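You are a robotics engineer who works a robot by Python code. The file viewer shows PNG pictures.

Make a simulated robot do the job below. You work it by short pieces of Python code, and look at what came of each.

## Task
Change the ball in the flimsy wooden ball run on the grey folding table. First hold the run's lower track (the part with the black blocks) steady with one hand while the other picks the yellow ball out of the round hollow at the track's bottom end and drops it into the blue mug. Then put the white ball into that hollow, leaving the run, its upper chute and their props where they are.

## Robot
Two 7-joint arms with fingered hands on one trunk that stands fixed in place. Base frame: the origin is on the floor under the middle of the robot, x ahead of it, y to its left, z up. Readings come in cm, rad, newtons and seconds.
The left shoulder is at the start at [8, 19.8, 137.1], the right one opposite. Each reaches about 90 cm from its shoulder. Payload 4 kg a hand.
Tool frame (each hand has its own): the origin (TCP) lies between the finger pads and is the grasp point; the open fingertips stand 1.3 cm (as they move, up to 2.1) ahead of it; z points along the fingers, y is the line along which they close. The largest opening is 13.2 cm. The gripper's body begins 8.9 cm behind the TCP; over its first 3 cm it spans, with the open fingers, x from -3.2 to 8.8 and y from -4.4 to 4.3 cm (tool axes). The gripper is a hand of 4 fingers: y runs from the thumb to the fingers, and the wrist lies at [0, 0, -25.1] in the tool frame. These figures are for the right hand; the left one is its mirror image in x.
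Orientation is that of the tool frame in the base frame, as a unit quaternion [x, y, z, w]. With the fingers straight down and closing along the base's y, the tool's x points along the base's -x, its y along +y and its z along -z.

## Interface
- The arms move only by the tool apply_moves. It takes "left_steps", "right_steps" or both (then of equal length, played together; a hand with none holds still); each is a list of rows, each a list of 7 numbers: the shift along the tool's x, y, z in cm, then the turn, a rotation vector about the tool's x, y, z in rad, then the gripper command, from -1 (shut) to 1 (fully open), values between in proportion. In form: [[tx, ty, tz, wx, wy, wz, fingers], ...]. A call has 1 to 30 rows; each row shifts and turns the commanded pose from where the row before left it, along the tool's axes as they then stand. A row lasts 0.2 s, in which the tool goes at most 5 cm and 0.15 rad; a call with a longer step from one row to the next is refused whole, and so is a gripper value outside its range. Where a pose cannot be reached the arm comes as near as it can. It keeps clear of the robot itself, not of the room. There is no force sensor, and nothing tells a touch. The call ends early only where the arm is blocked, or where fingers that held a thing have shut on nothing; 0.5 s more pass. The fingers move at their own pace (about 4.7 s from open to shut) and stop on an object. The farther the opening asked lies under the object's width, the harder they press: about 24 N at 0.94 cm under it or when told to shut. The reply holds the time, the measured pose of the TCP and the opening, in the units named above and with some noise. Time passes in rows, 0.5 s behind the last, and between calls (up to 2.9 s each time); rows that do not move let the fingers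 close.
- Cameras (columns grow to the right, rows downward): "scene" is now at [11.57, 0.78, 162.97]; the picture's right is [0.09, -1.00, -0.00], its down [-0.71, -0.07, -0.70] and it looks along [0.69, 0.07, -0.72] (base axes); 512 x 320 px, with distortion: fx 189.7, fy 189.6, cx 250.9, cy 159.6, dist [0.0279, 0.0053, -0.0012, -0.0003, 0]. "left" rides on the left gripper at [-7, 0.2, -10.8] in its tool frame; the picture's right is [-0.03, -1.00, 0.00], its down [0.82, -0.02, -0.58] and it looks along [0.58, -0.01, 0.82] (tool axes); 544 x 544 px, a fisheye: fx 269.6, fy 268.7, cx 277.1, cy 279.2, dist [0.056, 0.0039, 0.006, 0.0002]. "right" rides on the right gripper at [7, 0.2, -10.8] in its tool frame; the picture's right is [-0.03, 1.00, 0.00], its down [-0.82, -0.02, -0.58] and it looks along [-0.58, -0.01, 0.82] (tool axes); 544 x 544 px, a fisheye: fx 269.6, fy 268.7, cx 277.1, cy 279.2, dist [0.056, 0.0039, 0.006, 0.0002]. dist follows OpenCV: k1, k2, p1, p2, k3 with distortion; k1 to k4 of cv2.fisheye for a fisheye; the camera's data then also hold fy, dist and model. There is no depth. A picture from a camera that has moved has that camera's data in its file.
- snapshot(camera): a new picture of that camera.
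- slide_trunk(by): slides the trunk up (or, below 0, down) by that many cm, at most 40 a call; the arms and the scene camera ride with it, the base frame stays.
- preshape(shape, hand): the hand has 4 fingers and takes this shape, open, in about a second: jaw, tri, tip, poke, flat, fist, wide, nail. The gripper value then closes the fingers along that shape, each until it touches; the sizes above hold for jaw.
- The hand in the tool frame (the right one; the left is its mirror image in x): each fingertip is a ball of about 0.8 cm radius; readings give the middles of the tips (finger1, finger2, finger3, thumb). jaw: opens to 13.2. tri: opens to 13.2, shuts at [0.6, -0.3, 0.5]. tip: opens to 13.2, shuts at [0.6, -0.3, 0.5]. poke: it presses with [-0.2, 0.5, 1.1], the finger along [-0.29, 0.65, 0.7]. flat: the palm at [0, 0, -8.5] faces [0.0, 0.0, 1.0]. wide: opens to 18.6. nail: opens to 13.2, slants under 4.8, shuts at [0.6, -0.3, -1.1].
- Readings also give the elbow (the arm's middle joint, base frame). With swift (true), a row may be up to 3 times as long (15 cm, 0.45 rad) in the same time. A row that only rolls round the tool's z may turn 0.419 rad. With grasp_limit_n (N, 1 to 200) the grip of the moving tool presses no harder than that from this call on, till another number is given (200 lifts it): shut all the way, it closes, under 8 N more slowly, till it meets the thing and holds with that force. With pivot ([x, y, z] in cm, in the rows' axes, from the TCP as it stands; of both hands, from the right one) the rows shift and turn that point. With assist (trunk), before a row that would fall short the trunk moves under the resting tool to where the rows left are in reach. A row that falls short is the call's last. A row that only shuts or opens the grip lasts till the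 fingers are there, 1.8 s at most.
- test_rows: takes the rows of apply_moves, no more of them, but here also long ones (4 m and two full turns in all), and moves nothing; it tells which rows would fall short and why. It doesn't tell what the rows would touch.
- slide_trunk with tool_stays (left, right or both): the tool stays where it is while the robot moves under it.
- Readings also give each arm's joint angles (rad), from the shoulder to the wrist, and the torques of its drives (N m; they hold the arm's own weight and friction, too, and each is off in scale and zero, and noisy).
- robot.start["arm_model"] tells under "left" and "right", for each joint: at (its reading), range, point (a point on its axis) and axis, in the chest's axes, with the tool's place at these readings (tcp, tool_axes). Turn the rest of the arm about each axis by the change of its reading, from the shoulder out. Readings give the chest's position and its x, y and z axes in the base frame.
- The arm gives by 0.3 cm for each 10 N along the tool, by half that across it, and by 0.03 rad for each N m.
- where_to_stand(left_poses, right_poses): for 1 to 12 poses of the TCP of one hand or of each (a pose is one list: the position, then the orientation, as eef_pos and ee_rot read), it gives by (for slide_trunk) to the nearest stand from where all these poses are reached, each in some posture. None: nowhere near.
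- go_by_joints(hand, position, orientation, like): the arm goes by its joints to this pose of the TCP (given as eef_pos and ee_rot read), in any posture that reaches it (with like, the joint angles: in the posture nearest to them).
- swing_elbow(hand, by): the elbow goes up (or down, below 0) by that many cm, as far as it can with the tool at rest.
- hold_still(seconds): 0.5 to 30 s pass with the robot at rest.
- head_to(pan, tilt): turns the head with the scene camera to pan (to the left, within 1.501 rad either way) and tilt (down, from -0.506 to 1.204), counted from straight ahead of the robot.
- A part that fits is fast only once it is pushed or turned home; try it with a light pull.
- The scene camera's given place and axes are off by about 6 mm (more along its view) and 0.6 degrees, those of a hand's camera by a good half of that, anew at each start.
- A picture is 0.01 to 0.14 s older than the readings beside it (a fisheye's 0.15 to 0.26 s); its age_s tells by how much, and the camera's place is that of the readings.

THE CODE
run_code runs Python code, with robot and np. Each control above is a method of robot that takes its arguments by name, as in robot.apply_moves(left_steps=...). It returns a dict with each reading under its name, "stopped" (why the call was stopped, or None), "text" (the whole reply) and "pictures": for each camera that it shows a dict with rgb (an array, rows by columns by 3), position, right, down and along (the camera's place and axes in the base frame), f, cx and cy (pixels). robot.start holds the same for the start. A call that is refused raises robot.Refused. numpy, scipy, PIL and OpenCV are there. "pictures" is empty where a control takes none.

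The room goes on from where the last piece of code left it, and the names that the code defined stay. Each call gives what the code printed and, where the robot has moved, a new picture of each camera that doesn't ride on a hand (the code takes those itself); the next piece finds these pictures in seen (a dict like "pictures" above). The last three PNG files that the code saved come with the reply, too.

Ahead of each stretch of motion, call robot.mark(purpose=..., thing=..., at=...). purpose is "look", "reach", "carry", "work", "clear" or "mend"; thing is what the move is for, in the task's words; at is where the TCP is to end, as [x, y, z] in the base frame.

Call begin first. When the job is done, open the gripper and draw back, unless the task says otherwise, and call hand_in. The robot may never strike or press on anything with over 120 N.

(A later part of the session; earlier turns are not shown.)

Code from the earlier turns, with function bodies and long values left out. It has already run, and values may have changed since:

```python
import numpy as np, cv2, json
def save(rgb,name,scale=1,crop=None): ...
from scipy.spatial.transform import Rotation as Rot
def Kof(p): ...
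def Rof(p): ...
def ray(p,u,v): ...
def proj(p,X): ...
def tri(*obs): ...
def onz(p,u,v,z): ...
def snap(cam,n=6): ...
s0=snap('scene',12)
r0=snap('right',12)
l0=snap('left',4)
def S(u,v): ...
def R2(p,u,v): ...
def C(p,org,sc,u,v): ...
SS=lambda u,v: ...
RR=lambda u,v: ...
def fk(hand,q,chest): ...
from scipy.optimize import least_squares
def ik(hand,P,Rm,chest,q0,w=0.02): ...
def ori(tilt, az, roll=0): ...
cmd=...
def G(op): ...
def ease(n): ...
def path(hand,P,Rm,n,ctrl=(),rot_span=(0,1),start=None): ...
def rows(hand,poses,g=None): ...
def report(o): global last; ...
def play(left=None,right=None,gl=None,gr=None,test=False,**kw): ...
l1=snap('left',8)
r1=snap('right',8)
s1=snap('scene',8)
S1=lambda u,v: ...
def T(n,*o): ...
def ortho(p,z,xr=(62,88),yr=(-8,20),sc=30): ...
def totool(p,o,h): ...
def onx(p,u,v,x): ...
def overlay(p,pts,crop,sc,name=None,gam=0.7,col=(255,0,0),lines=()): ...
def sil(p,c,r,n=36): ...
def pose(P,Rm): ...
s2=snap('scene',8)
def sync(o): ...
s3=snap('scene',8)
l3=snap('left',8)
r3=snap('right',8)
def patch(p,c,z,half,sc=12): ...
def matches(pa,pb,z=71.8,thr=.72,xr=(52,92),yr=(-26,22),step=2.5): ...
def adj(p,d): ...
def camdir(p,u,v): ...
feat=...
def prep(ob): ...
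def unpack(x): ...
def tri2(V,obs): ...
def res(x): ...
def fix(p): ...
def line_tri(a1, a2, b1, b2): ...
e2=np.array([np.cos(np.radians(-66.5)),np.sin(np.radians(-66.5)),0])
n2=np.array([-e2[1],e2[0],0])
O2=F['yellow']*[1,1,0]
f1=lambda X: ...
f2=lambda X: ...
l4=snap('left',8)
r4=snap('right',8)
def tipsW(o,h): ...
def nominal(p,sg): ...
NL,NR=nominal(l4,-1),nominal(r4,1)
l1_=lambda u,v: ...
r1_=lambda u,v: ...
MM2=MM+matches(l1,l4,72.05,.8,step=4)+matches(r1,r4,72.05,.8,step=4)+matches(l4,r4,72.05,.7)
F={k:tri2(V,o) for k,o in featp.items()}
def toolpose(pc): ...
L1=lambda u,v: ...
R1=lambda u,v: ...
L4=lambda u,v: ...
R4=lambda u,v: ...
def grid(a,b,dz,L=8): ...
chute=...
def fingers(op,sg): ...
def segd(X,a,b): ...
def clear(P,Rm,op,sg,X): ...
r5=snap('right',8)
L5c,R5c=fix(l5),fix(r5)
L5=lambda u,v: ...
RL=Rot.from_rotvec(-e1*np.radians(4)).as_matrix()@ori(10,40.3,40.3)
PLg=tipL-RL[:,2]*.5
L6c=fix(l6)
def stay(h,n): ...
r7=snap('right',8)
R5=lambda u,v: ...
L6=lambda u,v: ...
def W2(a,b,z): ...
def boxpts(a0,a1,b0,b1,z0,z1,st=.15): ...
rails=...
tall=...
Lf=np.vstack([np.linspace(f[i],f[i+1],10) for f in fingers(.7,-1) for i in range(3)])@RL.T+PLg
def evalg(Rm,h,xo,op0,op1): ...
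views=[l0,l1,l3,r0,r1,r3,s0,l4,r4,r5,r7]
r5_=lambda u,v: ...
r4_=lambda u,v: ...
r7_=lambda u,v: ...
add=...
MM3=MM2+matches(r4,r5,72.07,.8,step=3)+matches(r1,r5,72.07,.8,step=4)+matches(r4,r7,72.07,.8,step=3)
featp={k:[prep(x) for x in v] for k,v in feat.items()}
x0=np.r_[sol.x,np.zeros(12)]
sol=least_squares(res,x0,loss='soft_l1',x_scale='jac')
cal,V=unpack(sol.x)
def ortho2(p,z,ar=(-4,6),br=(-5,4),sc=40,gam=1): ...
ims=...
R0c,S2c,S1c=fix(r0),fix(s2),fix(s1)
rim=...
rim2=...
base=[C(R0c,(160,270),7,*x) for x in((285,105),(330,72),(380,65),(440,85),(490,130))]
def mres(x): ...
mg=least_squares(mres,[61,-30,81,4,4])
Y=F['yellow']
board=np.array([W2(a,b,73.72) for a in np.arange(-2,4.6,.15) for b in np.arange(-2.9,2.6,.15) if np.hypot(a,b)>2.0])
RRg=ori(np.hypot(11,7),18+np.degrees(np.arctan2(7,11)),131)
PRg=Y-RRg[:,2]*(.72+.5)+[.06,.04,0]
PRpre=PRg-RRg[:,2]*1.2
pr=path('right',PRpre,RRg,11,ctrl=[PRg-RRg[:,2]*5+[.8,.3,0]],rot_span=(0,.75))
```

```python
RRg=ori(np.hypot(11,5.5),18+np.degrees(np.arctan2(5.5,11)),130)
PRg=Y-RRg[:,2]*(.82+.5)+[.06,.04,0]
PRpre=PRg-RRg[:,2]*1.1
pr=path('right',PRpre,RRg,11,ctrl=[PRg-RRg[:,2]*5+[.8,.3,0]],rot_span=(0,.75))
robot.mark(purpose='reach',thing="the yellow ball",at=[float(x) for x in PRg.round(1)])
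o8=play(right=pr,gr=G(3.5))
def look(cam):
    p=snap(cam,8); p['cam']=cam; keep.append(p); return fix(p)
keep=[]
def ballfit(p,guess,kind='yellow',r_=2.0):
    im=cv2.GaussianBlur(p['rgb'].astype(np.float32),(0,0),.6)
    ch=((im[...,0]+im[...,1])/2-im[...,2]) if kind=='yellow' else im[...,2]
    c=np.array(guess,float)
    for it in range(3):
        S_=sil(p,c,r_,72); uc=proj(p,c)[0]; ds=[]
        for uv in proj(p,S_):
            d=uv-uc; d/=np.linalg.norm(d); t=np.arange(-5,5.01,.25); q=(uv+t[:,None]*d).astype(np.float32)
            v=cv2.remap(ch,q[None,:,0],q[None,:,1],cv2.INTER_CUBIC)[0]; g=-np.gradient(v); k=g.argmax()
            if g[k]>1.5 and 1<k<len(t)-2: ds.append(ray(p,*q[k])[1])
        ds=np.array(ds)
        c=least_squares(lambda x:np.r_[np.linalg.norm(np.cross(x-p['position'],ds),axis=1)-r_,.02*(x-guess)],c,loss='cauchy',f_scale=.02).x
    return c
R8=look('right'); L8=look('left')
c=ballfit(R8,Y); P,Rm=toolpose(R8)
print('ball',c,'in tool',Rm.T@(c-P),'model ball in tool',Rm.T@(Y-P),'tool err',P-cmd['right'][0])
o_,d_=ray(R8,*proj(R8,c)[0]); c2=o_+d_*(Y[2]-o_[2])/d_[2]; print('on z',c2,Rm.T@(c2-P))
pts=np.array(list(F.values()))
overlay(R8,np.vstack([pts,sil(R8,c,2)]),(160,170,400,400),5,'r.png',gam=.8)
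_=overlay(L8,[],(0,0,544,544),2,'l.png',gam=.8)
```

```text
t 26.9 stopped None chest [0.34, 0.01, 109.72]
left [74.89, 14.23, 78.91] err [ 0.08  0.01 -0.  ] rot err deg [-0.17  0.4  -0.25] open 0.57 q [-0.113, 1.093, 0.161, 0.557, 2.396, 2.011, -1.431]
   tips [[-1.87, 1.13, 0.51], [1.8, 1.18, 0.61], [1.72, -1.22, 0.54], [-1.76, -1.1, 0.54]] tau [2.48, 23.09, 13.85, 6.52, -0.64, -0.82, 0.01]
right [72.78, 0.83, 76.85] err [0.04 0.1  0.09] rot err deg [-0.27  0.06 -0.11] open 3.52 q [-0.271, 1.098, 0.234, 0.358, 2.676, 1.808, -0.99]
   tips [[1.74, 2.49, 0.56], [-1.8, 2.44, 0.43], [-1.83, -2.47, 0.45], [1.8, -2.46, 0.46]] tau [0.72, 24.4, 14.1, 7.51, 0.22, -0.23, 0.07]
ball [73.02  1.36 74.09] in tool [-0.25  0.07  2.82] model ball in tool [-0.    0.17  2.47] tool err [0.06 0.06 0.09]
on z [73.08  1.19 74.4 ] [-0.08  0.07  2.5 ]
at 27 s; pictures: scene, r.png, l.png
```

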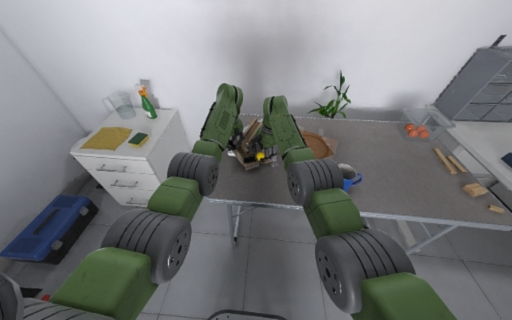

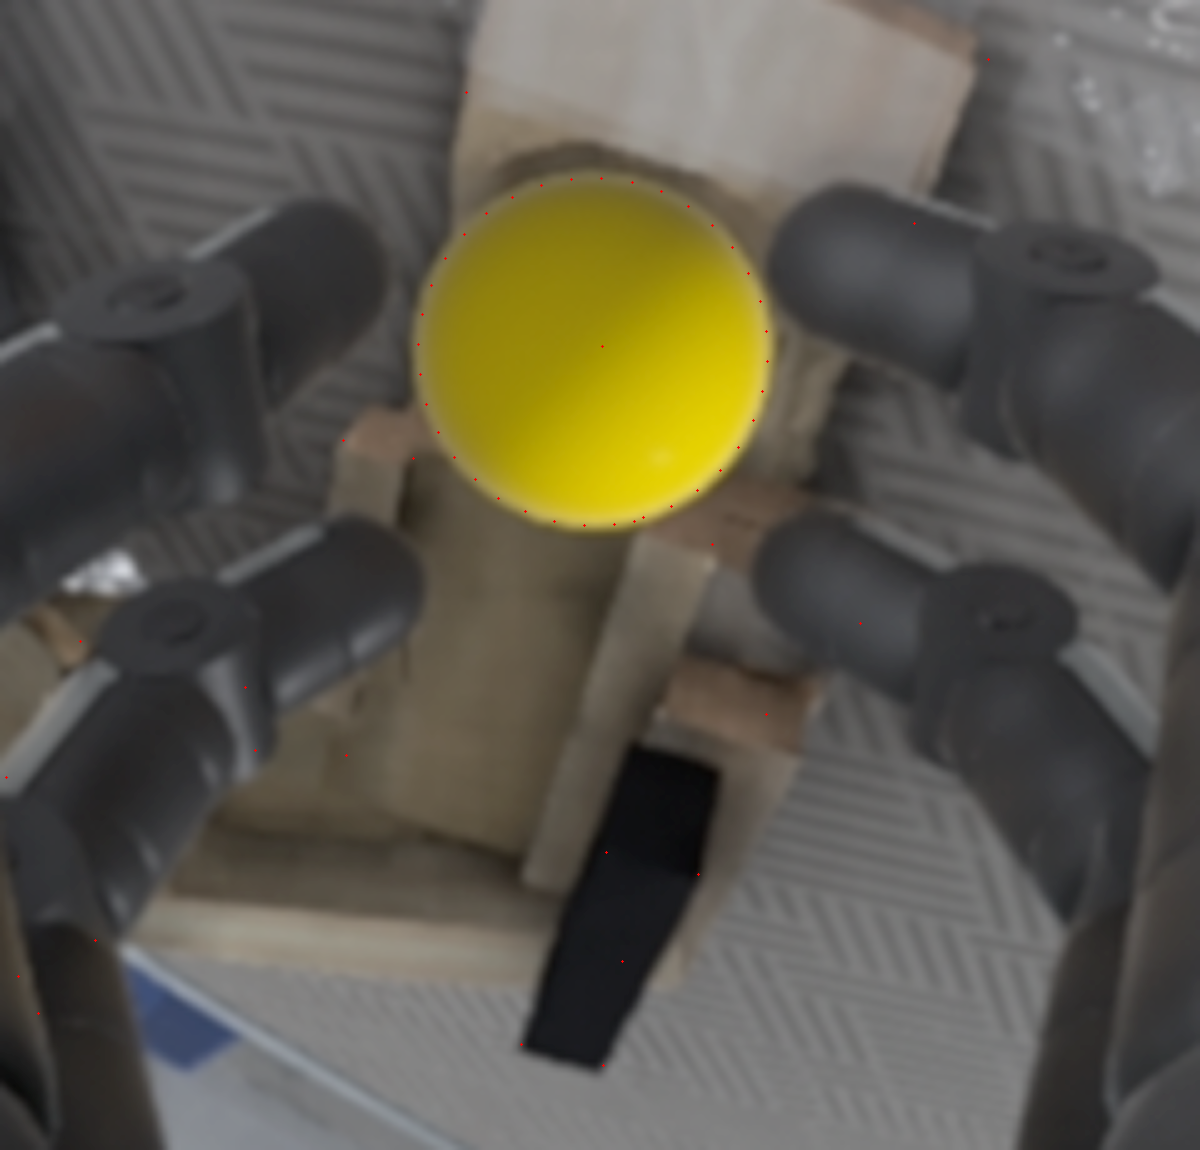

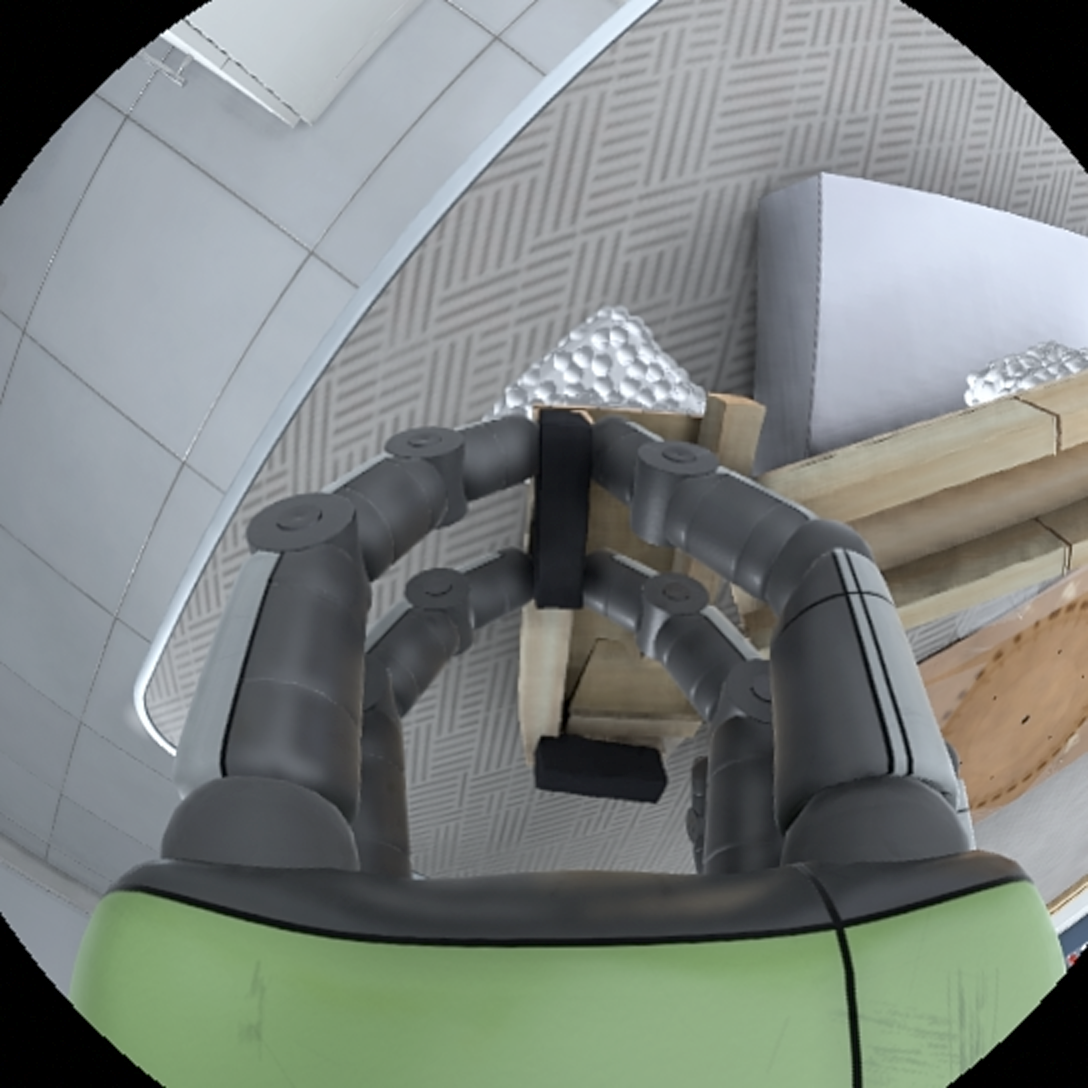

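```python
PRg=cmd['right'][0]+RRg@np.array([-.05,.06,1.2])
o=play(right=path('right',PRg,RRg,4))
R9a=look('right')
o9=play(right=stay('right',2),gr=-1,grasp_limit_n=5)
R9=look('right')
for p in(R9a,R9):
    c=ballfit(p,Y,r_=1.95); P,Rm=toolpose(p)
    print('ball',c,'in tool',Rm.T@(c-P),'tool err',P-cmd['right'][0])
save(np.hstack([overlay(p,[],(160,170,400,400),4,gam=.8) for p in(R9a,R9)]),'r.png')
```

```text
t 28.1 stopped None chest [0.31, 0.02, 109.72]
left [74.88, 14.24, 78.91] err [ 0.07  0.02 -0.  ] rot err deg [-0.17  0.4  -0.25] open 0.57 q [-0.113, 1.093, 0.161, 0.557, 2.396, 2.011, -1.431]
   tips [[-1.87, 1.13, 0.51], [1.8, 1.18, 0.61], [1.72, -1.22, 0.54], [-1.76, -1.1, 0.54]] tau [2.45, 23.33, 13.93, 6.5, -0.59, -0.79, 0.0]
right [72.85, 0.88, 75.76] err [ 0.01 -0.03  0.18] rot err deg [-0.27  0.07 -0.21] open 3.52 q [-0.272, 1.127, 0.176, 0.349, 2.697, 1.761, -0.97]
   tips [[1.74, 2.49, 0.56], [-1.8, 2.44, 0.43], [-1.83, -2.47, 0.45], [1.8, -2.46, 0.46]] tau [0.86, 23.32, 13.73, 6.91, 0.26, -0.33, 0.07]
t 29.5 stopped None chest [0.34, 0.01, 109.71]
left [74.89, 14.23, 78.91] err [ 0.08  0.01 -0.  ] rot err deg [-0.17  0.4  -0.25] open 0.57 q [-0.113, 1.093, 0.161, 0.557, 2.396, 2.011, -1.431]
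   tips [[-1.87, 1.13, 0.51], [1.8, 1.18, 0.61], [1.72, -1.22, 0.54], [-1.76, -1.1, 0.54]] tau [2.42, 22.87, 14.1, 6.88, -0.65, -0.76, -0.02]
right [72.94, 0.79, 75.64] err [ 0.1  -0.12  0.06] rot err deg [-0.32  0.21 -0.1 ] open 1.98 q [-0.272, 1.126, 0.176, 0.349, 2.697, 1.759, -0.97]
   tips [[1.83, 1.66, 0.54], [-1.8, 1.57, 0.42], [-1.83, -1.66, 0.5], [1.97, -1.67, 0.51]] tau [0.65, 23.86, 14.58, 7.32, 0.31, -0.15, 0.02]
ball [73.02  0.99 74.4 ] in tool [-0.01 -0.06  1.29] tool err [-0.06 -0.15  0.07]
ball [73.06  1.03 74.46] in tool [ 0.04 -0.06  1.16] tool err [-0.04 -0.06 -0.  ]
at 30 s; pictures: scene, r.png
```

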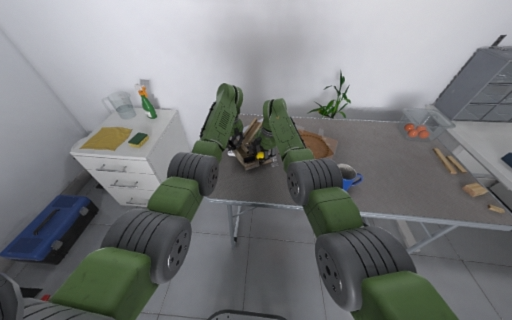

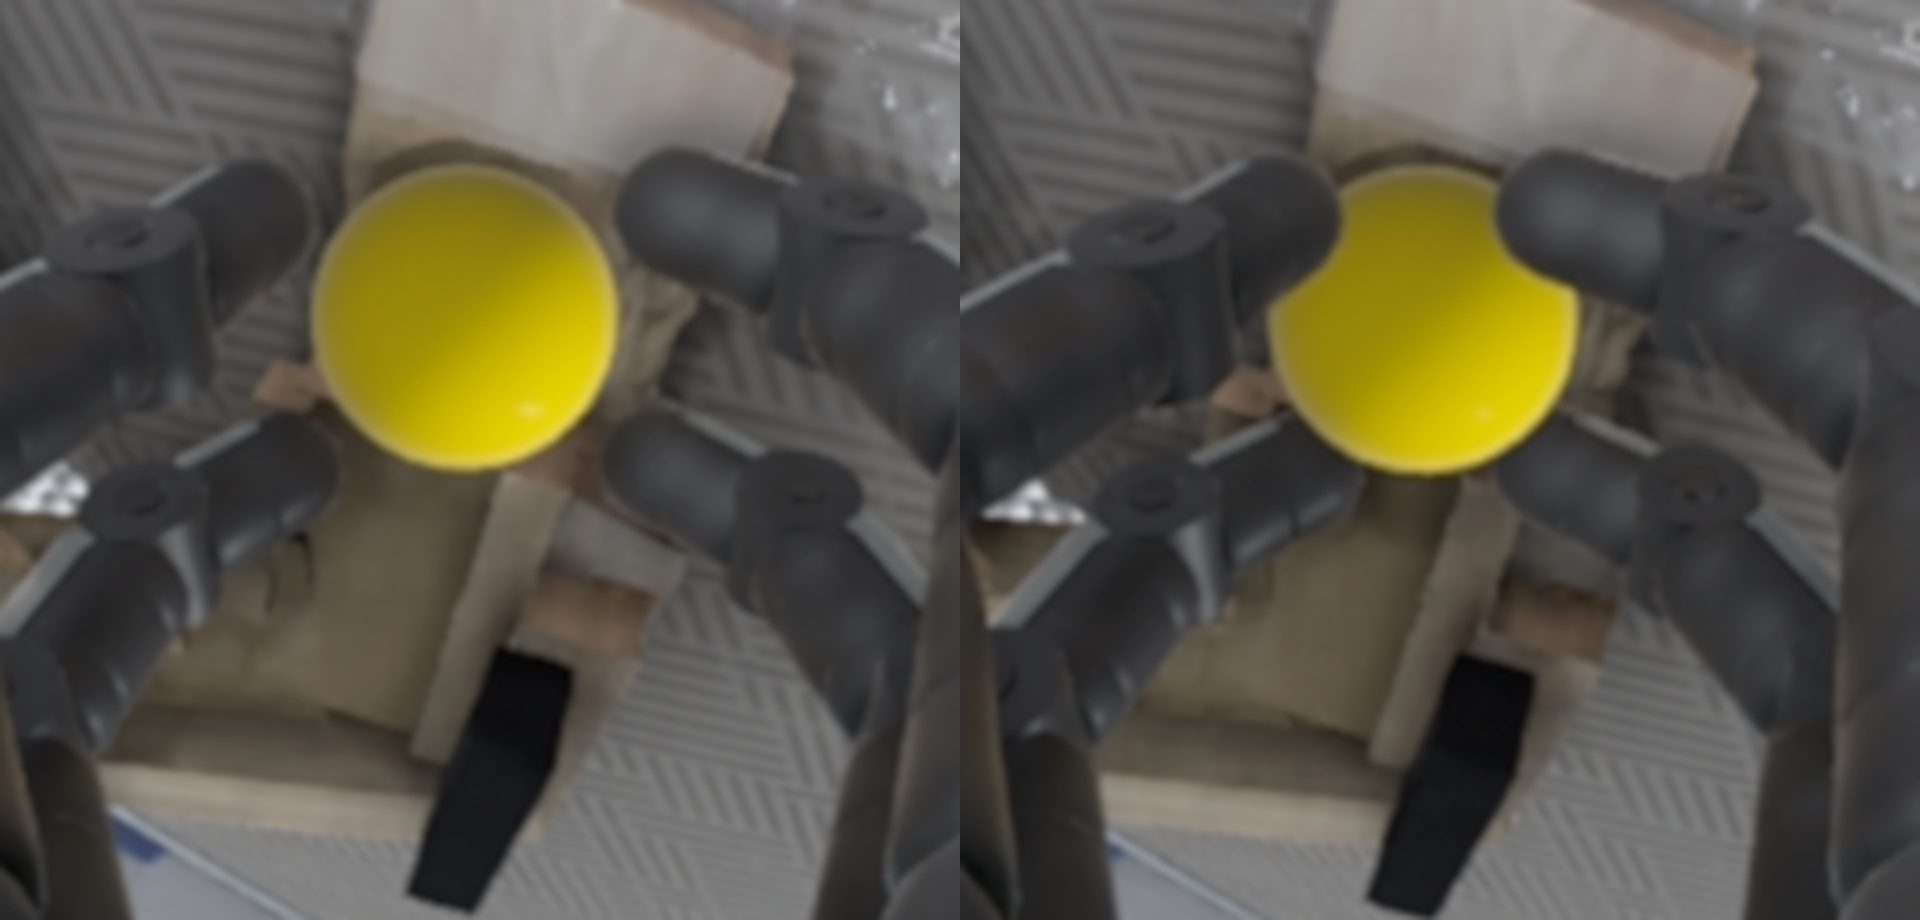

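```python
MUG=np.array([61.14,-30.55,81.57])
robot.mark(purpose='carry',thing="the yellow ball (to the blue mug)",at=[61.1,-30.6,82.0])
o10=play(right=path('right',PRg+[-.1,0,2.0],RRg,5))
R10=look('right')
P,Rm=toolpose(R10); c=ballfit(R10,P+Rm[:,2]*1.25,r_=1.95); print('ball',c,'in tool',Rm.T@(c-P),'tool err',P-cmd['right'][0])
save(np.hstack([overlay(p,[],(160,170,400,400),4,gam=.8) for p in(R9,R10)]),'r.png')
```

```text
t 30.9 stopped None chest [0.34, 0.02, 109.71]
left [74.89, 14.24, 78.91] err [ 0.08  0.02 -0.  ] rot err deg [-0.17  0.4  -0.25] open 0.57 q [-0.113, 1.093, 0.161, 0.557, 2.396, 2.011, -1.431]
   tips [[-1.87, 1.13, 0.51], [1.8, 1.18, 0.61], [1.72, -1.22, 0.54], [-1.76, -1.1, 0.54]] tau [2.45, 22.59, 13.94, 6.72, -0.71, -0.74, -0.05]
right [72.8, 0.83, 77.52] err [ 0.06 -0.08 -0.06] rot err deg [-0.22  0.18 -0.2 ] open 1.96 q [-0.272, 1.103, 0.244, 0.354, 2.665, 1.829, -0.997]
   tips [[1.83, 1.66, 0.54], [-1.8, 1.57, 0.42], [-1.83, -1.66, 0.5], [1.97, -1.67, 0.51]] tau [0.58, 23.86, 14.48, 7.58, 0.18, -0.11, 0.02]
ball [73.04  1.07 76.34] in tool [-0.03 -0.06  1.28] tool err [ 0.07 -0.1   0.  ]
at 31 s; pictures: scene, r.png
```

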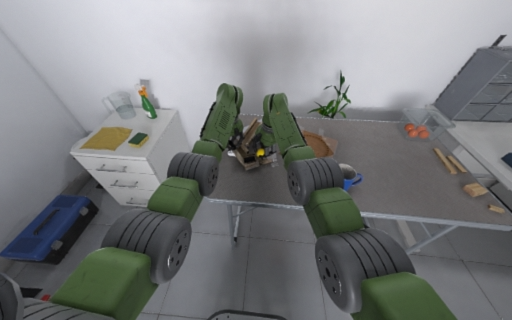

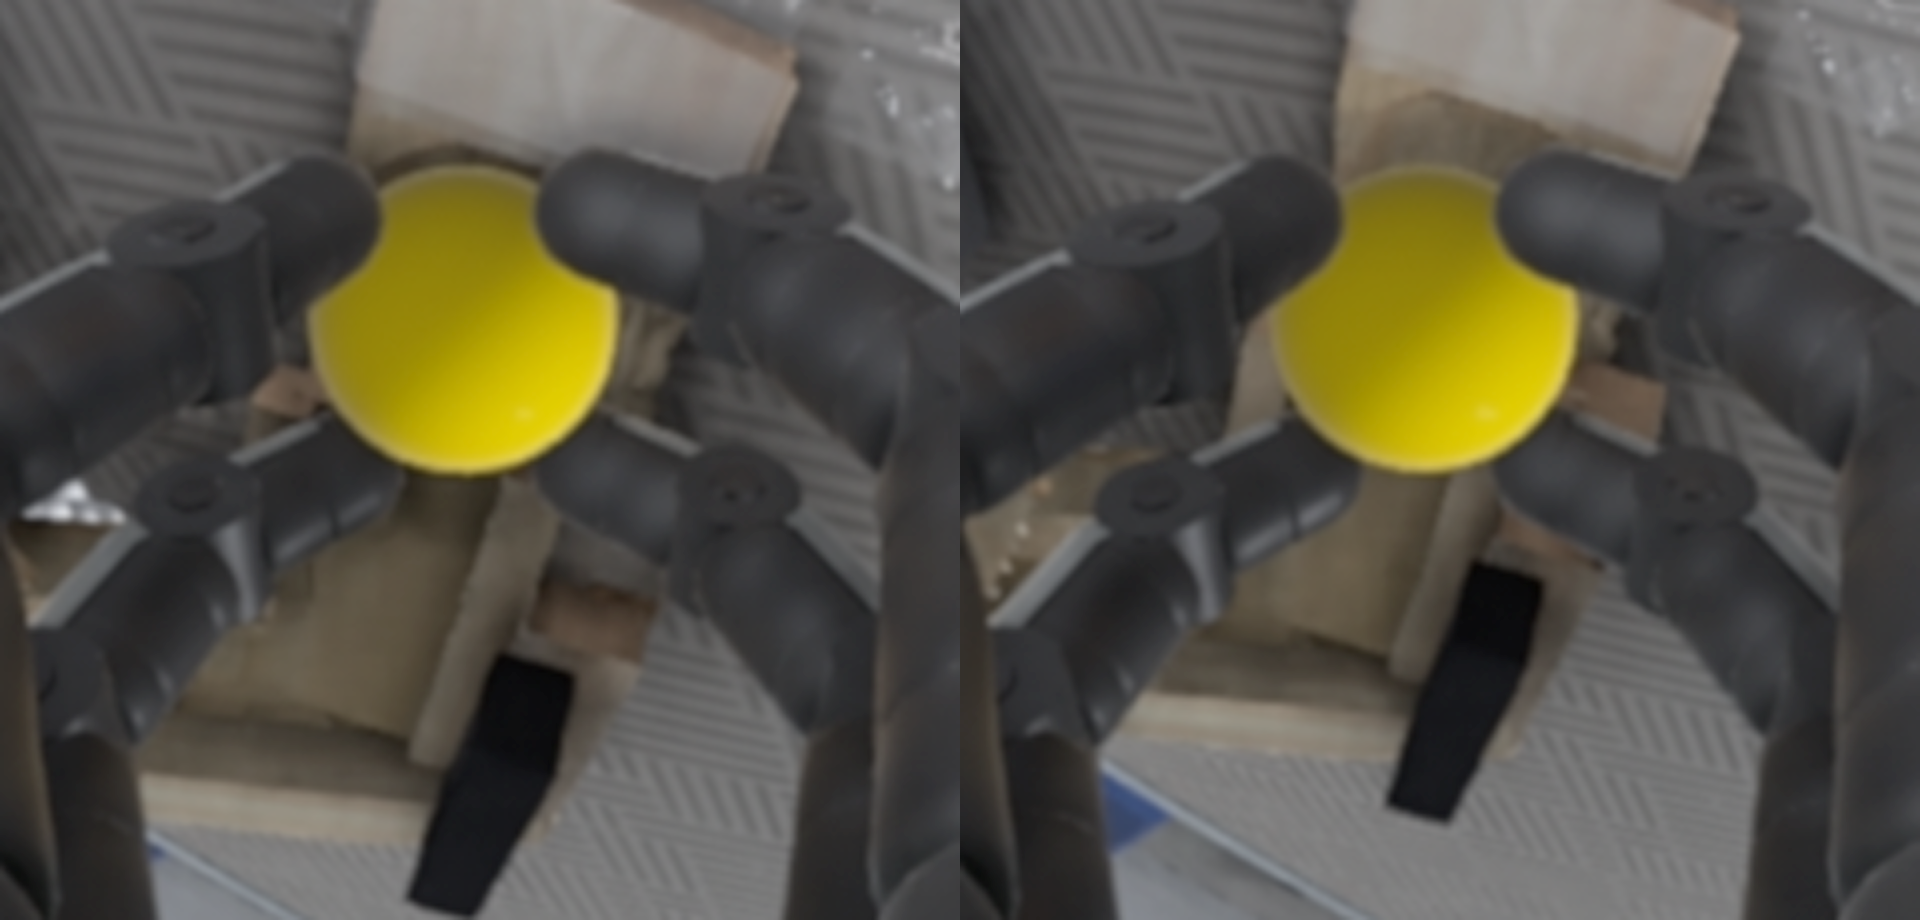

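```python
RM=ori(2,0,130)
PM=MUG+[0,0,.4]-RM[:,2]*1.25
pr=path('right',PM,RM,21,ctrl=[[72.5,-.5,90],[61.1,-30.6,95]])
t_=np.linspace(0,2*np.pi,80); rimpts=MUG+3.8*np.stack([np.cos(t_),np.sin(t_),0*t_],1)
print([(min(clear(P,Rm,1.8,1,X).min() for X in(chute,tall,rimpts,Lf)).round(1).item(),(np.linalg.norm(rimpts-P-Rm[:,2]*1.25,axis=1).min()-2).round(1).item()) for P,Rm in pr])
txt=robot.test_rows(right_steps=rows('right',pr))['text']; print(txt)
if 'every row is in reach' in txt:
    o11=play(right=pr)
    R11=look('right')
    P,Rm=toolpose(R11); c=ballfit(R11,P+Rm[:,2]*1.25,r_=1.95); print('ball',c,'in tool',Rm.T@(c-P),'tool err',P-cmd['right'][0])
    _=overlay(R11,np.vstack([rimpts,sil(R11,F['white'],2)]),(0,0,544,544),2,'r.png',gam=.8)
```

```text
[(1.6, 28.4), (1.9, 28.2), (2.3, 27.7), (3.2, 27.0), (4.6, 25.9), (6.4, 24.3), (8.7, 22.2), (11.2, 19.7), (14.2, 16.8), (12.3, 13.7), (10.3, 10.7), (8.2, 8.1), (6.8, 5.9), (6.2, 4.4), (5.2, 3.4), (4.2, 2.8), (3.1, 2.4), (2.2, 2.1), (1.4, 1.9), (1.0, 1.8), (0.9, 1.8)]
every row is in reach
right fingertips at the last pose, as now bent (base frame): [[61.0, -33.0, 82.8], [58.7, -30.2, 82.7], [61.2, -28.1, 82.8], [63.6, -30.9, 82.9]]
t 35.9 stopped None chest [0.33, -0.07, 109.31]
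left [74.89, 14.23, 78.91] err [ 0.08  0.01 -0.  ] rot err deg [-0.17  0.4  -0.25] open 0.57 q [-0.112, 1.093, 0.175, 0.546, 2.393, 2.018, -1.435]
   tips [[-1.87, 1.13, 0.51], [1.8, 1.18, 0.61], [1.72, -1.22, 0.54], [-1.76, -1.1, 0.54]] tau [1.15, 23.15, 14.35, 6.86, -0.22, -0.52, -0.04]
right [60.91, -30.5, 83.35] err [-0.19  0.05  0.13] rot err deg [ 0.17 -0.35 -0.05] open 1.96 q [0.208, 0.436, 1.246, 0.311, 2.133, 2.546, -1.922]
   tips [[1.83, 1.66, 0.54], [-1.8, 1.57, 0.42], [-1.83, -1.66, 0.5], [1.97, -1.67, 0.51]] tau [0.59, 18.15, 13.68, 7.31, 0.13, -0.1, 0.04]
ball [ 61.18 -30.63  82.26] in tool [ 0.09 -0.07  1.12] tool err [-0.08 -0.06  0.15]
at 36 s; pictures: scene, r.png
```

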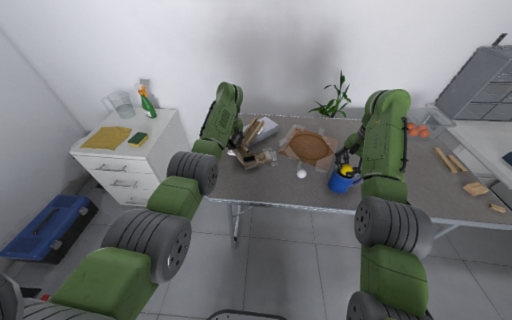

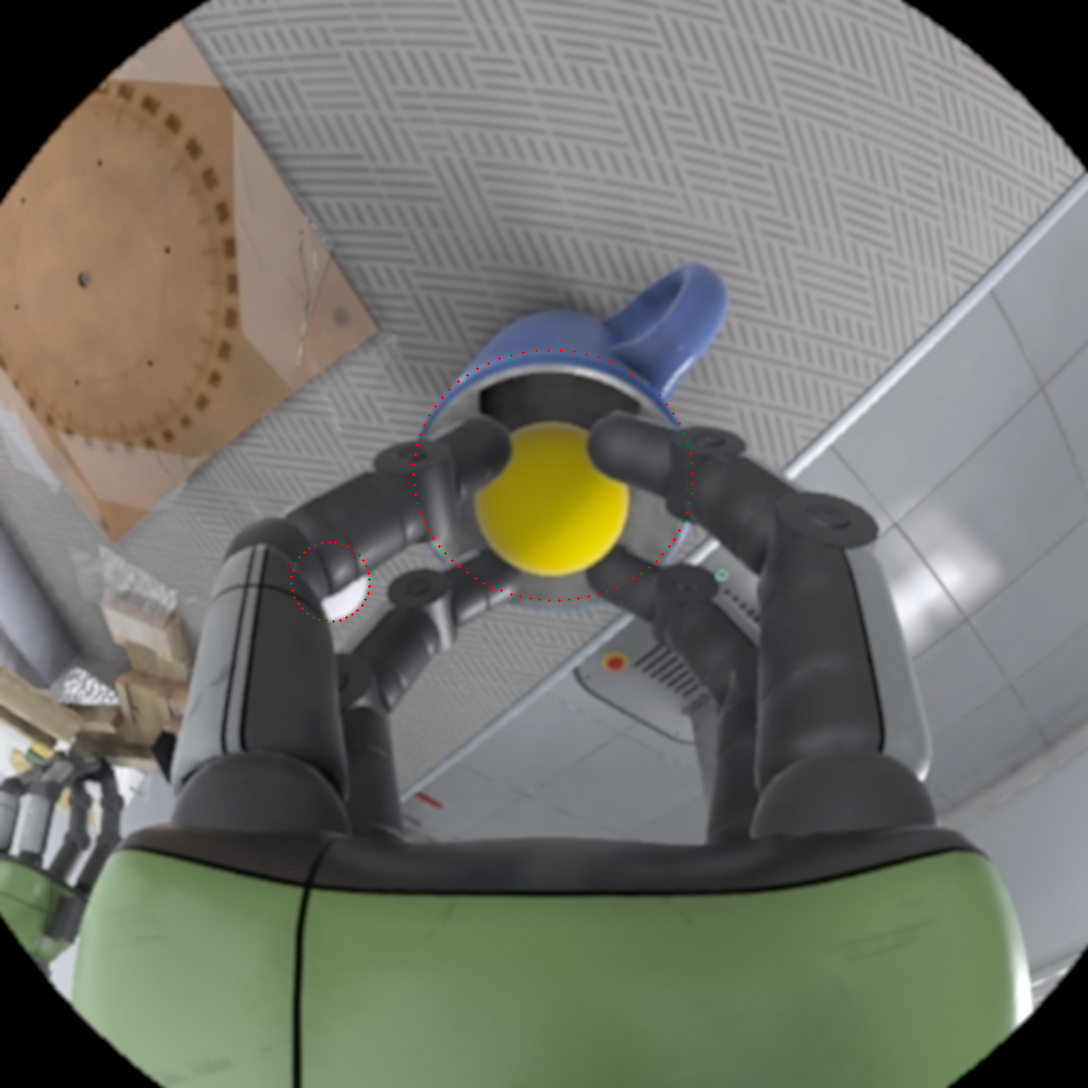

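```python
robot.mark(purpose='clear',thing="the yellow ball (drop it into the blue mug)",at=[float(x) for x in PM.round(1)])
o12=play(right=stay('right',1),gr=G(3.2))
R12=look('right'); S12=look('scene')
overlay(R12,[],(130,110,430,350),4,'r.png',gam=.8)
_=overlay(S12,[],(215,100,375,200),8,'s.png',gam=.9)
```

```text
t 37.2 stopped None chest [0.33, -0.07, 109.31]
left [74.88, 14.23, 78.91] err [ 0.07  0.01 -0.  ] rot err deg [-0.17  0.4  -0.25] open 0.57 q [-0.112, 1.093, 0.175, 0.546, 2.393, 2.018, -1.435]
   tips [[-1.87, 1.13, 0.51], [1.8, 1.18, 0.61], [1.72, -1.22, 0.54], [-1.76, -1.1, 0.54]] tau [1.03, 23.27, 14.24, 6.97, -0.27, -0.53, -0.05]
right [60.91, -30.5, 83.36] err [-0.19  0.05  0.14] rot err deg [ 0.17 -0.35 -0.05] open 3.24 q [0.208, 0.436, 1.246, 0.311, 2.133, 2.546, -1.922]
   tips [[1.84, 2.41, 0.54], [-1.86, 2.38, 0.54], [-1.77, -2.44, 0.47], [1.86, -2.3, 0.53]] tau [0.77, 18.59, 13.82, 7.0, 0.16, -0.07, 0.03]
at 37 s; pictures: scene, r.png, s.png
```

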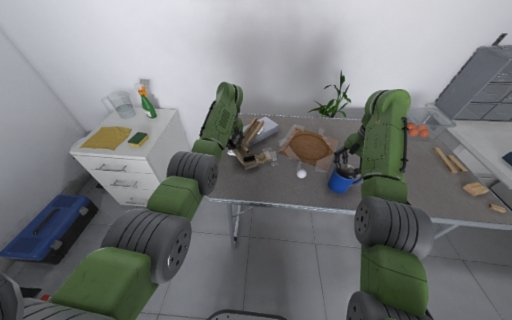

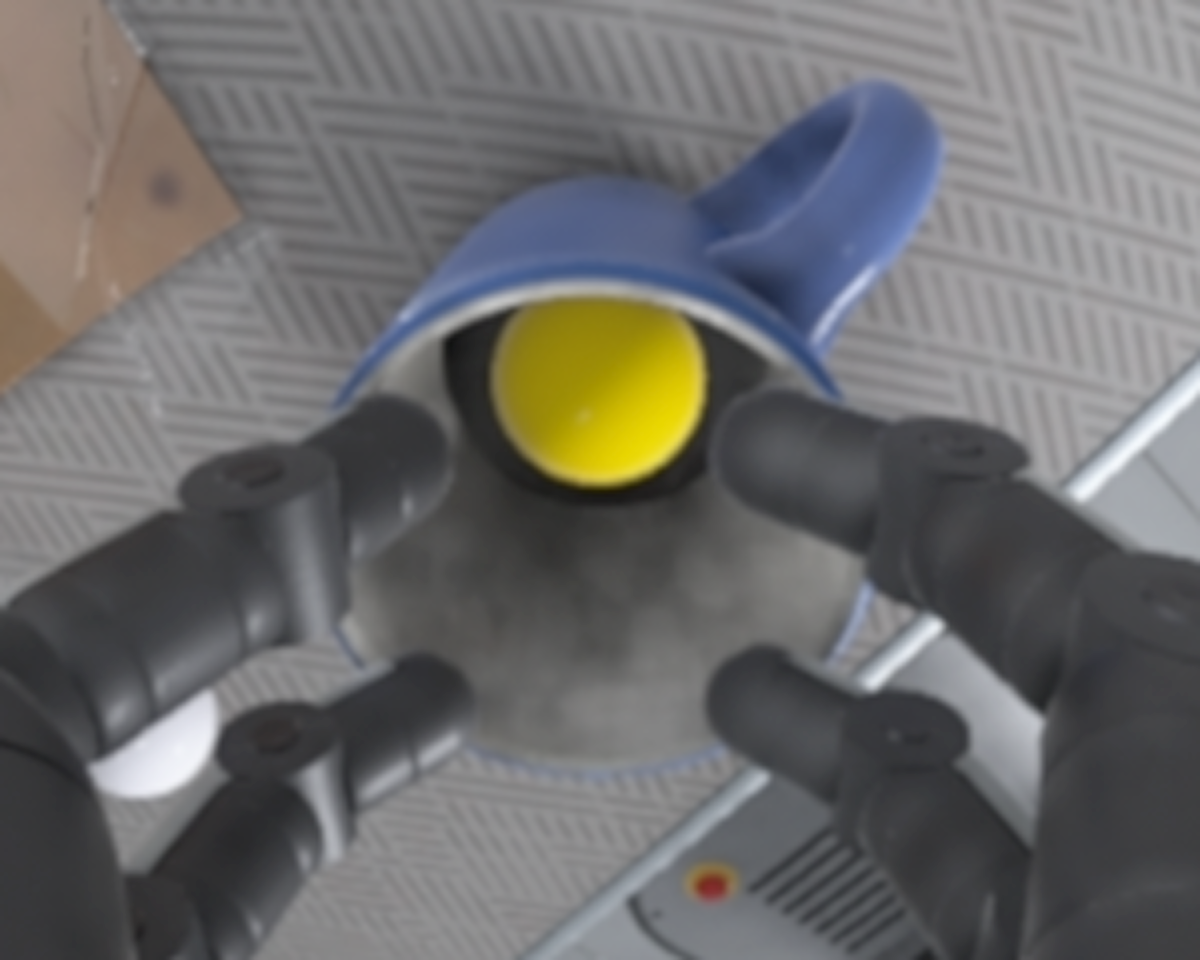

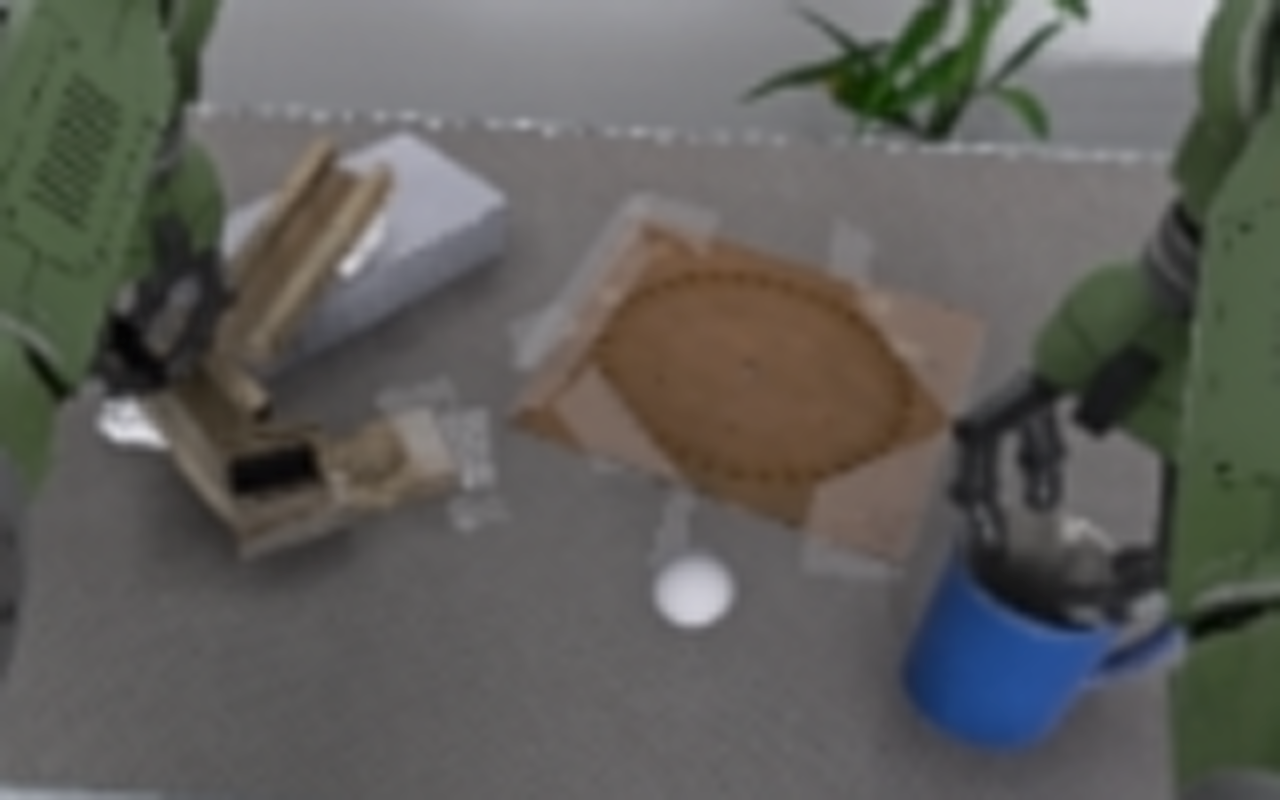

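```python
Wb=np.array([64.47,-16.32,74.06])
RW=ori(5,30,130); PW=Wb-RW[:,2]*1.15+[.08,0,-.08]
pr=path('right',PW,RW,16,ctrl=[[61.3,-29.5,89],[64.0,-14.5,88]])
print([(clear(P,Rm,4.6,1,rimpts).min().round(1).item(),(clear(P,Rm,4.6,1,Wb[None]).min()-2).round(1).item()) for P,Rm in pr])
gs=[G(3.2)]*2+[G(4.6)]*14
txt=robot.test_rows(right_steps=rows('right',pr,gs))['text']; print(txt)
if 'every row is in reach' in txt:
    robot.mark(purpose='reach',thing="the white ball",at=[float(x) for x in PW.round(1)])
    o13=play(right=pr,gr=gs)
    R13=look('right')
    P,Rm=toolpose(R13); c=ballfit(R13,Wb,'white',r_=2); print('ball',c,'in tool',Rm.T@(c-P),Rm.T@(Wb-P),'tool err',P-cmd['right'][0])
    _=overlay(R13,np.vstack([pts,sil(R13,Wb,2)]),(0,0,544,544),2,'r.png',gam=.9)
```

```text
[(0.4, 11.4), (0.9, 11.5), (1.6, 11.7), (2.3, 11.8), (3.0, 11.6), (3.5, 11.1), (3.7, 10.3), (3.3, 9.3), (3.5, 8.0), (4.0, 6.7), (4.3, 5.2), (4.6, 3.7), (4.3, 2.1), (4.4, 1.1), (4.5, 0.8), (4.6, 0.8)]
every row is in reach
right fingertips at the last pose, as now bent (base frame): [[63.8, -19.3, 74.5], [61.5, -16.5, 74.4], [65.1, -13.5, 74.8], [67.4, -16.4, 74.9]]
t 40.7 stopped None chest [0.34, -0.05, 109.34]
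left [74.89, 14.23, 78.9] err [ 0.08  0.01 -0.01] rot err deg [-0.17  0.4  -0.25] open 0.57 q [-0.113, 1.087, 0.194, 0.527, 2.398, 2.009, -1.429]
   tips [[-1.87, 1.13, 0.51], [1.8, 1.18, 0.61], [1.72, -1.22, 0.54], [-1.76, -1.1, 0.54]] tau [1.69, 23.29, 14.17, 6.87, -0.42, -0.61, -0.05]
right [64.35, -16.55, 75.19] err [-0.11 -0.18  0.06] rot err deg [0.02 0.25 0.06] open 4.63 q [-0.04, 0.436, 0.915, 0.553, 2.34, 2.306, -1.491]
   tips [[1.79, 3.13, 0.44], [-1.84, 3.08, 0.52], [-1.81, -3.06, 0.5], [1.93, -3.14, 0.46]] tau [0.93, 18.67, 14.7, 7.29, 0.21, -0.14, 0.08]
ball [ 64.55 -16.48  73.81] in tool [ 0.11 -0.13  1.4 ] [-0.06 -0.19  1.15] tool err [-0.18 -0.18  0.07]
at 41 s; pictures: scene, r.png
```

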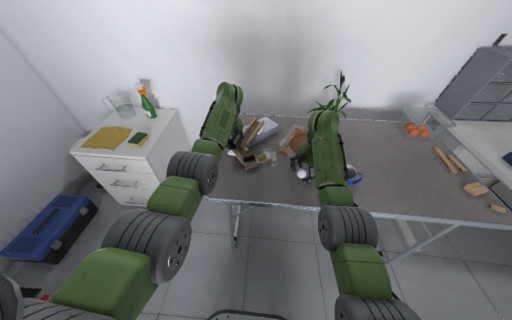

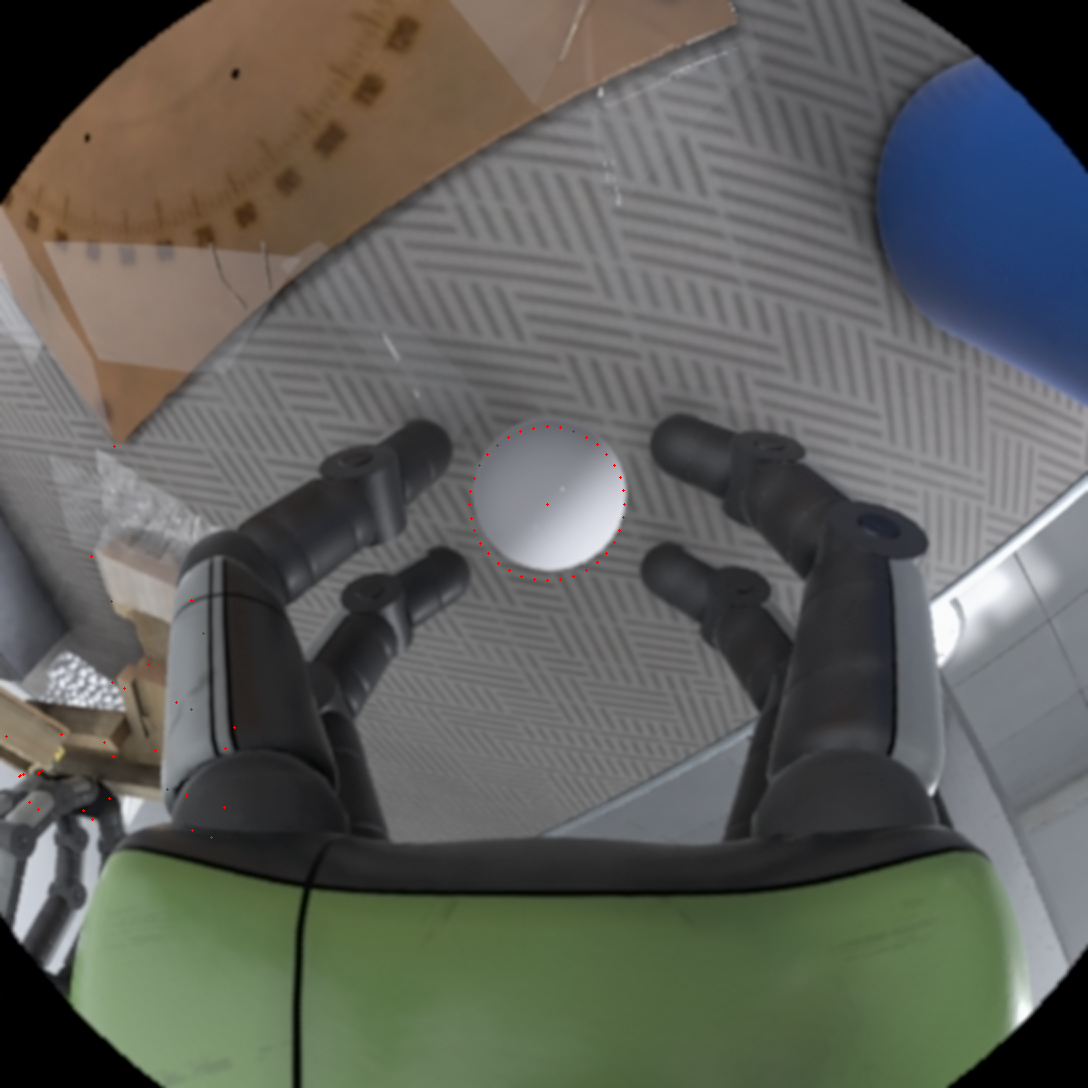

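```python
P2=cmd['right'][0]+RW@np.array([.15,-.08,.05])
o14=play(right=[(P2,RW)]*3,gr=-1,grasp_limit_n=5)
R14=look('right')
P,Rm=toolpose(R14); c=ballfit(R14,P+Rm[:,2]*1.2,'white',r_=1.97); print('ball',c,'in tool',Rm.T@(c-P),'tool err',P-cmd['right'][0])
save(np.hstack([overlay(p,[],(160,170,400,400),4,gam=.9) for p in(R10,R14)]),'r.png')
```

```text
t 41.8 stopped None chest [0.34, -0.04, 109.34]
left [74.89, 14.23, 78.9] err [ 0.08  0.01 -0.01] rot err deg [-0.17  0.4  -0.25] open 0.57 q [-0.113, 1.087, 0.194, 0.527, 2.398, 2.009, -1.429]
   tips [[-1.87, 1.13, 0.51], [1.8, 1.18, 0.61], [1.72, -1.22, 0.54], [-1.76, -1.1, 0.54]] tau [1.62, 22.95, 14.25, 6.8, -0.41, -0.66, -0.05]
right [64.56, -16.49, 75.29] err [-0.06 -0.06  0.21] rot err deg [-0.03  0.14  0.05] open 2.42 q [-0.04, 0.442, 0.909, 0.55, 2.34, 2.302, -1.489]
   tips [[1.85, 1.84, 0.5], [-1.86, 1.94, 0.42], [-1.76, -1.9, 0.5], [1.89, -2.0, 0.45]] tau [0.88, 18.94, 14.14, 7.24, 0.17, -0.05, 0.06]
ball [ 64.69 -16.36  74.35] in tool [ 0.03 -0.1   0.88] tool err [-0.1  -0.01  0.14]
at 42 s; pictures: scene, r.png
```

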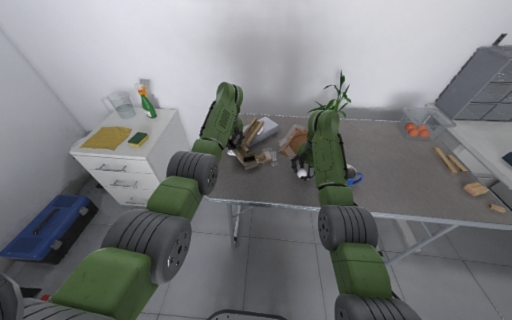

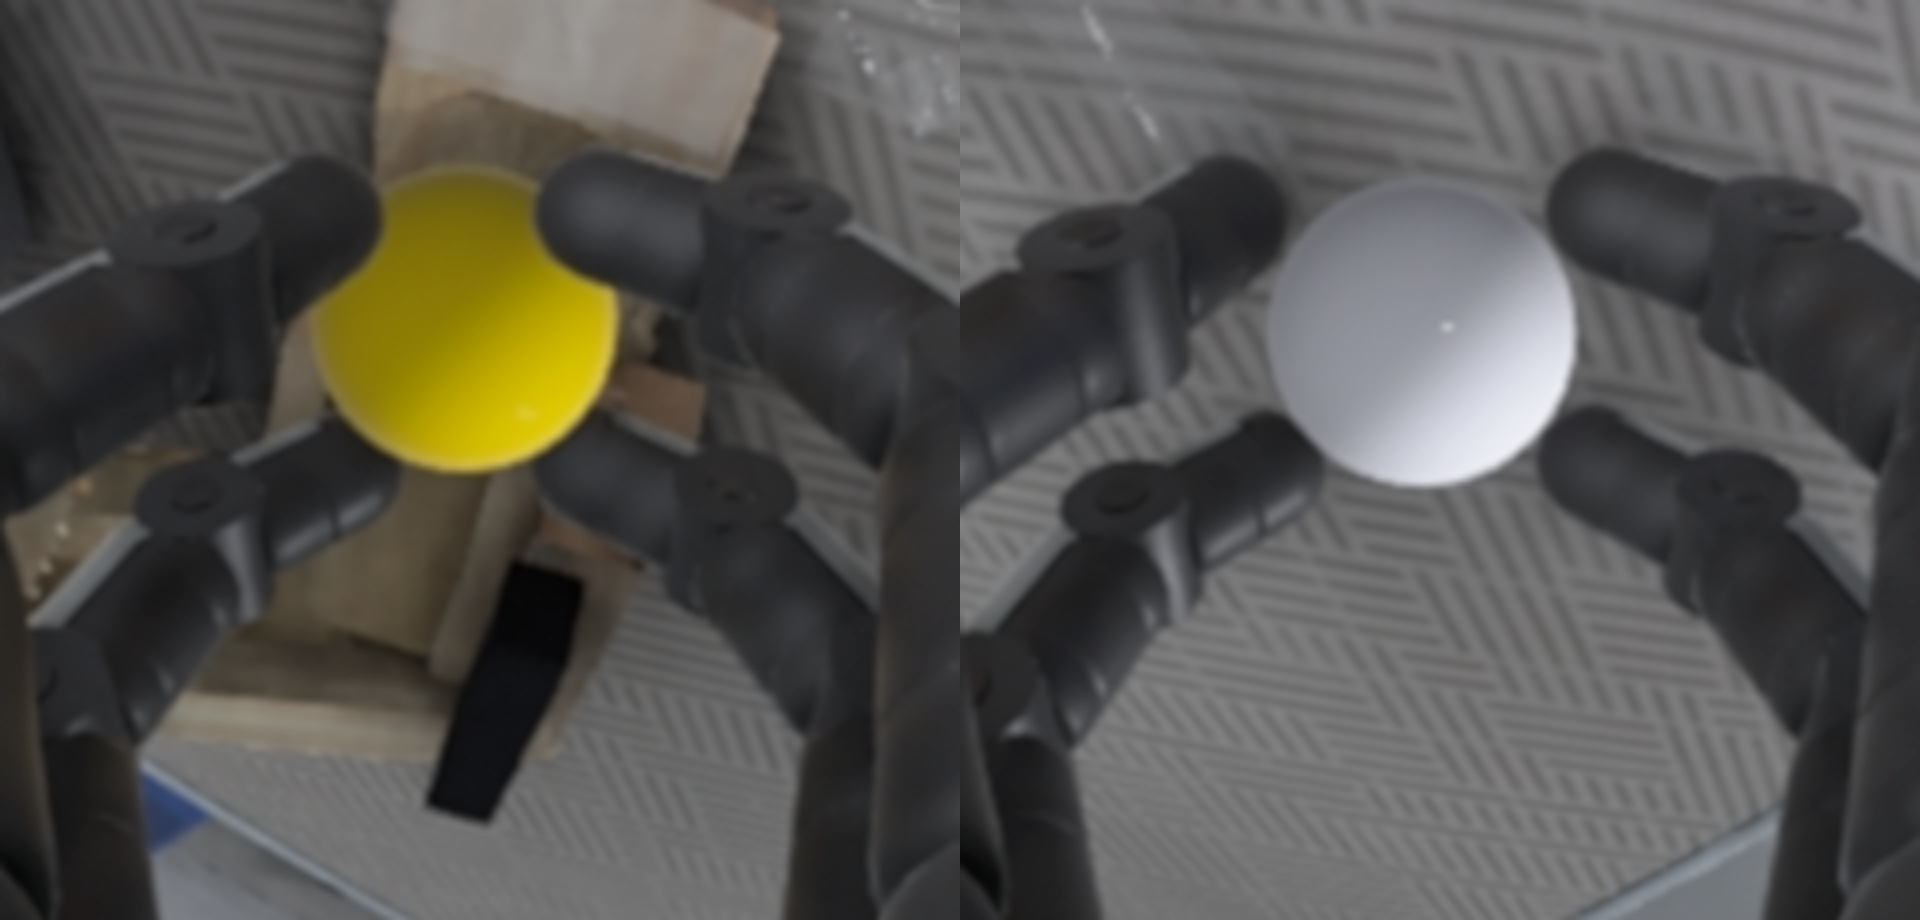

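```python
o14=play(right=stay('right',1),gr=-1)
R14=look('right')
P,Rm=toolpose(R14); c=ballfit(R14,P+Rm[:,2]*1.2,'white',r_=1.97); print('ball',c,'in tool',Rm.T@(c-P),'tool err',P-cmd['right'][0])
save(np.hstack([overlay(p,[],(160,170,400,400),4,gam=.9) for p in(R10,R14)]),'r.png')
```

```text
t 42.4 stopped None chest [0.33, -0.04, 109.34]
left [74.88, 14.23, 78.91] err [ 0.07  0.01 -0.  ] rot err deg [-0.17  0.4  -0.25] open 0.57 q [-0.113, 1.087, 0.194, 0.527, 2.398, 2.009, -1.429]
   tips [[-1.87, 1.13, 0.51], [1.8, 1.18, 0.61], [1.72, -1.22, 0.54], [-1.76, -1.1, 0.54]] tau [1.77, 22.98, 14.17, 7.02, -0.45, -0.64, -0.07]
right [64.56, -16.49, 75.32] err [-0.06 -0.06  0.24] rot err deg [-0.03  0.14  0.05] open 1.98 q [-0.04, 0.442, 0.909, 0.55, 2.34, 2.302, -1.491]
   tips [[1.84, 1.64, 0.52], [-1.81, 1.63, 0.55], [-1.79, -1.78, 0.54], [1.93, -1.85, 0.47]] tau [1.04, 18.73, 13.78, 7.09, 0.19, -0.07, 0.05]
ball [ 64.73 -16.47  74.31] in tool [ 0.15 -0.06  0.96] tool err [-0.1  -0.01  0.17]
at 42 s; pictures: scene, r.png
```

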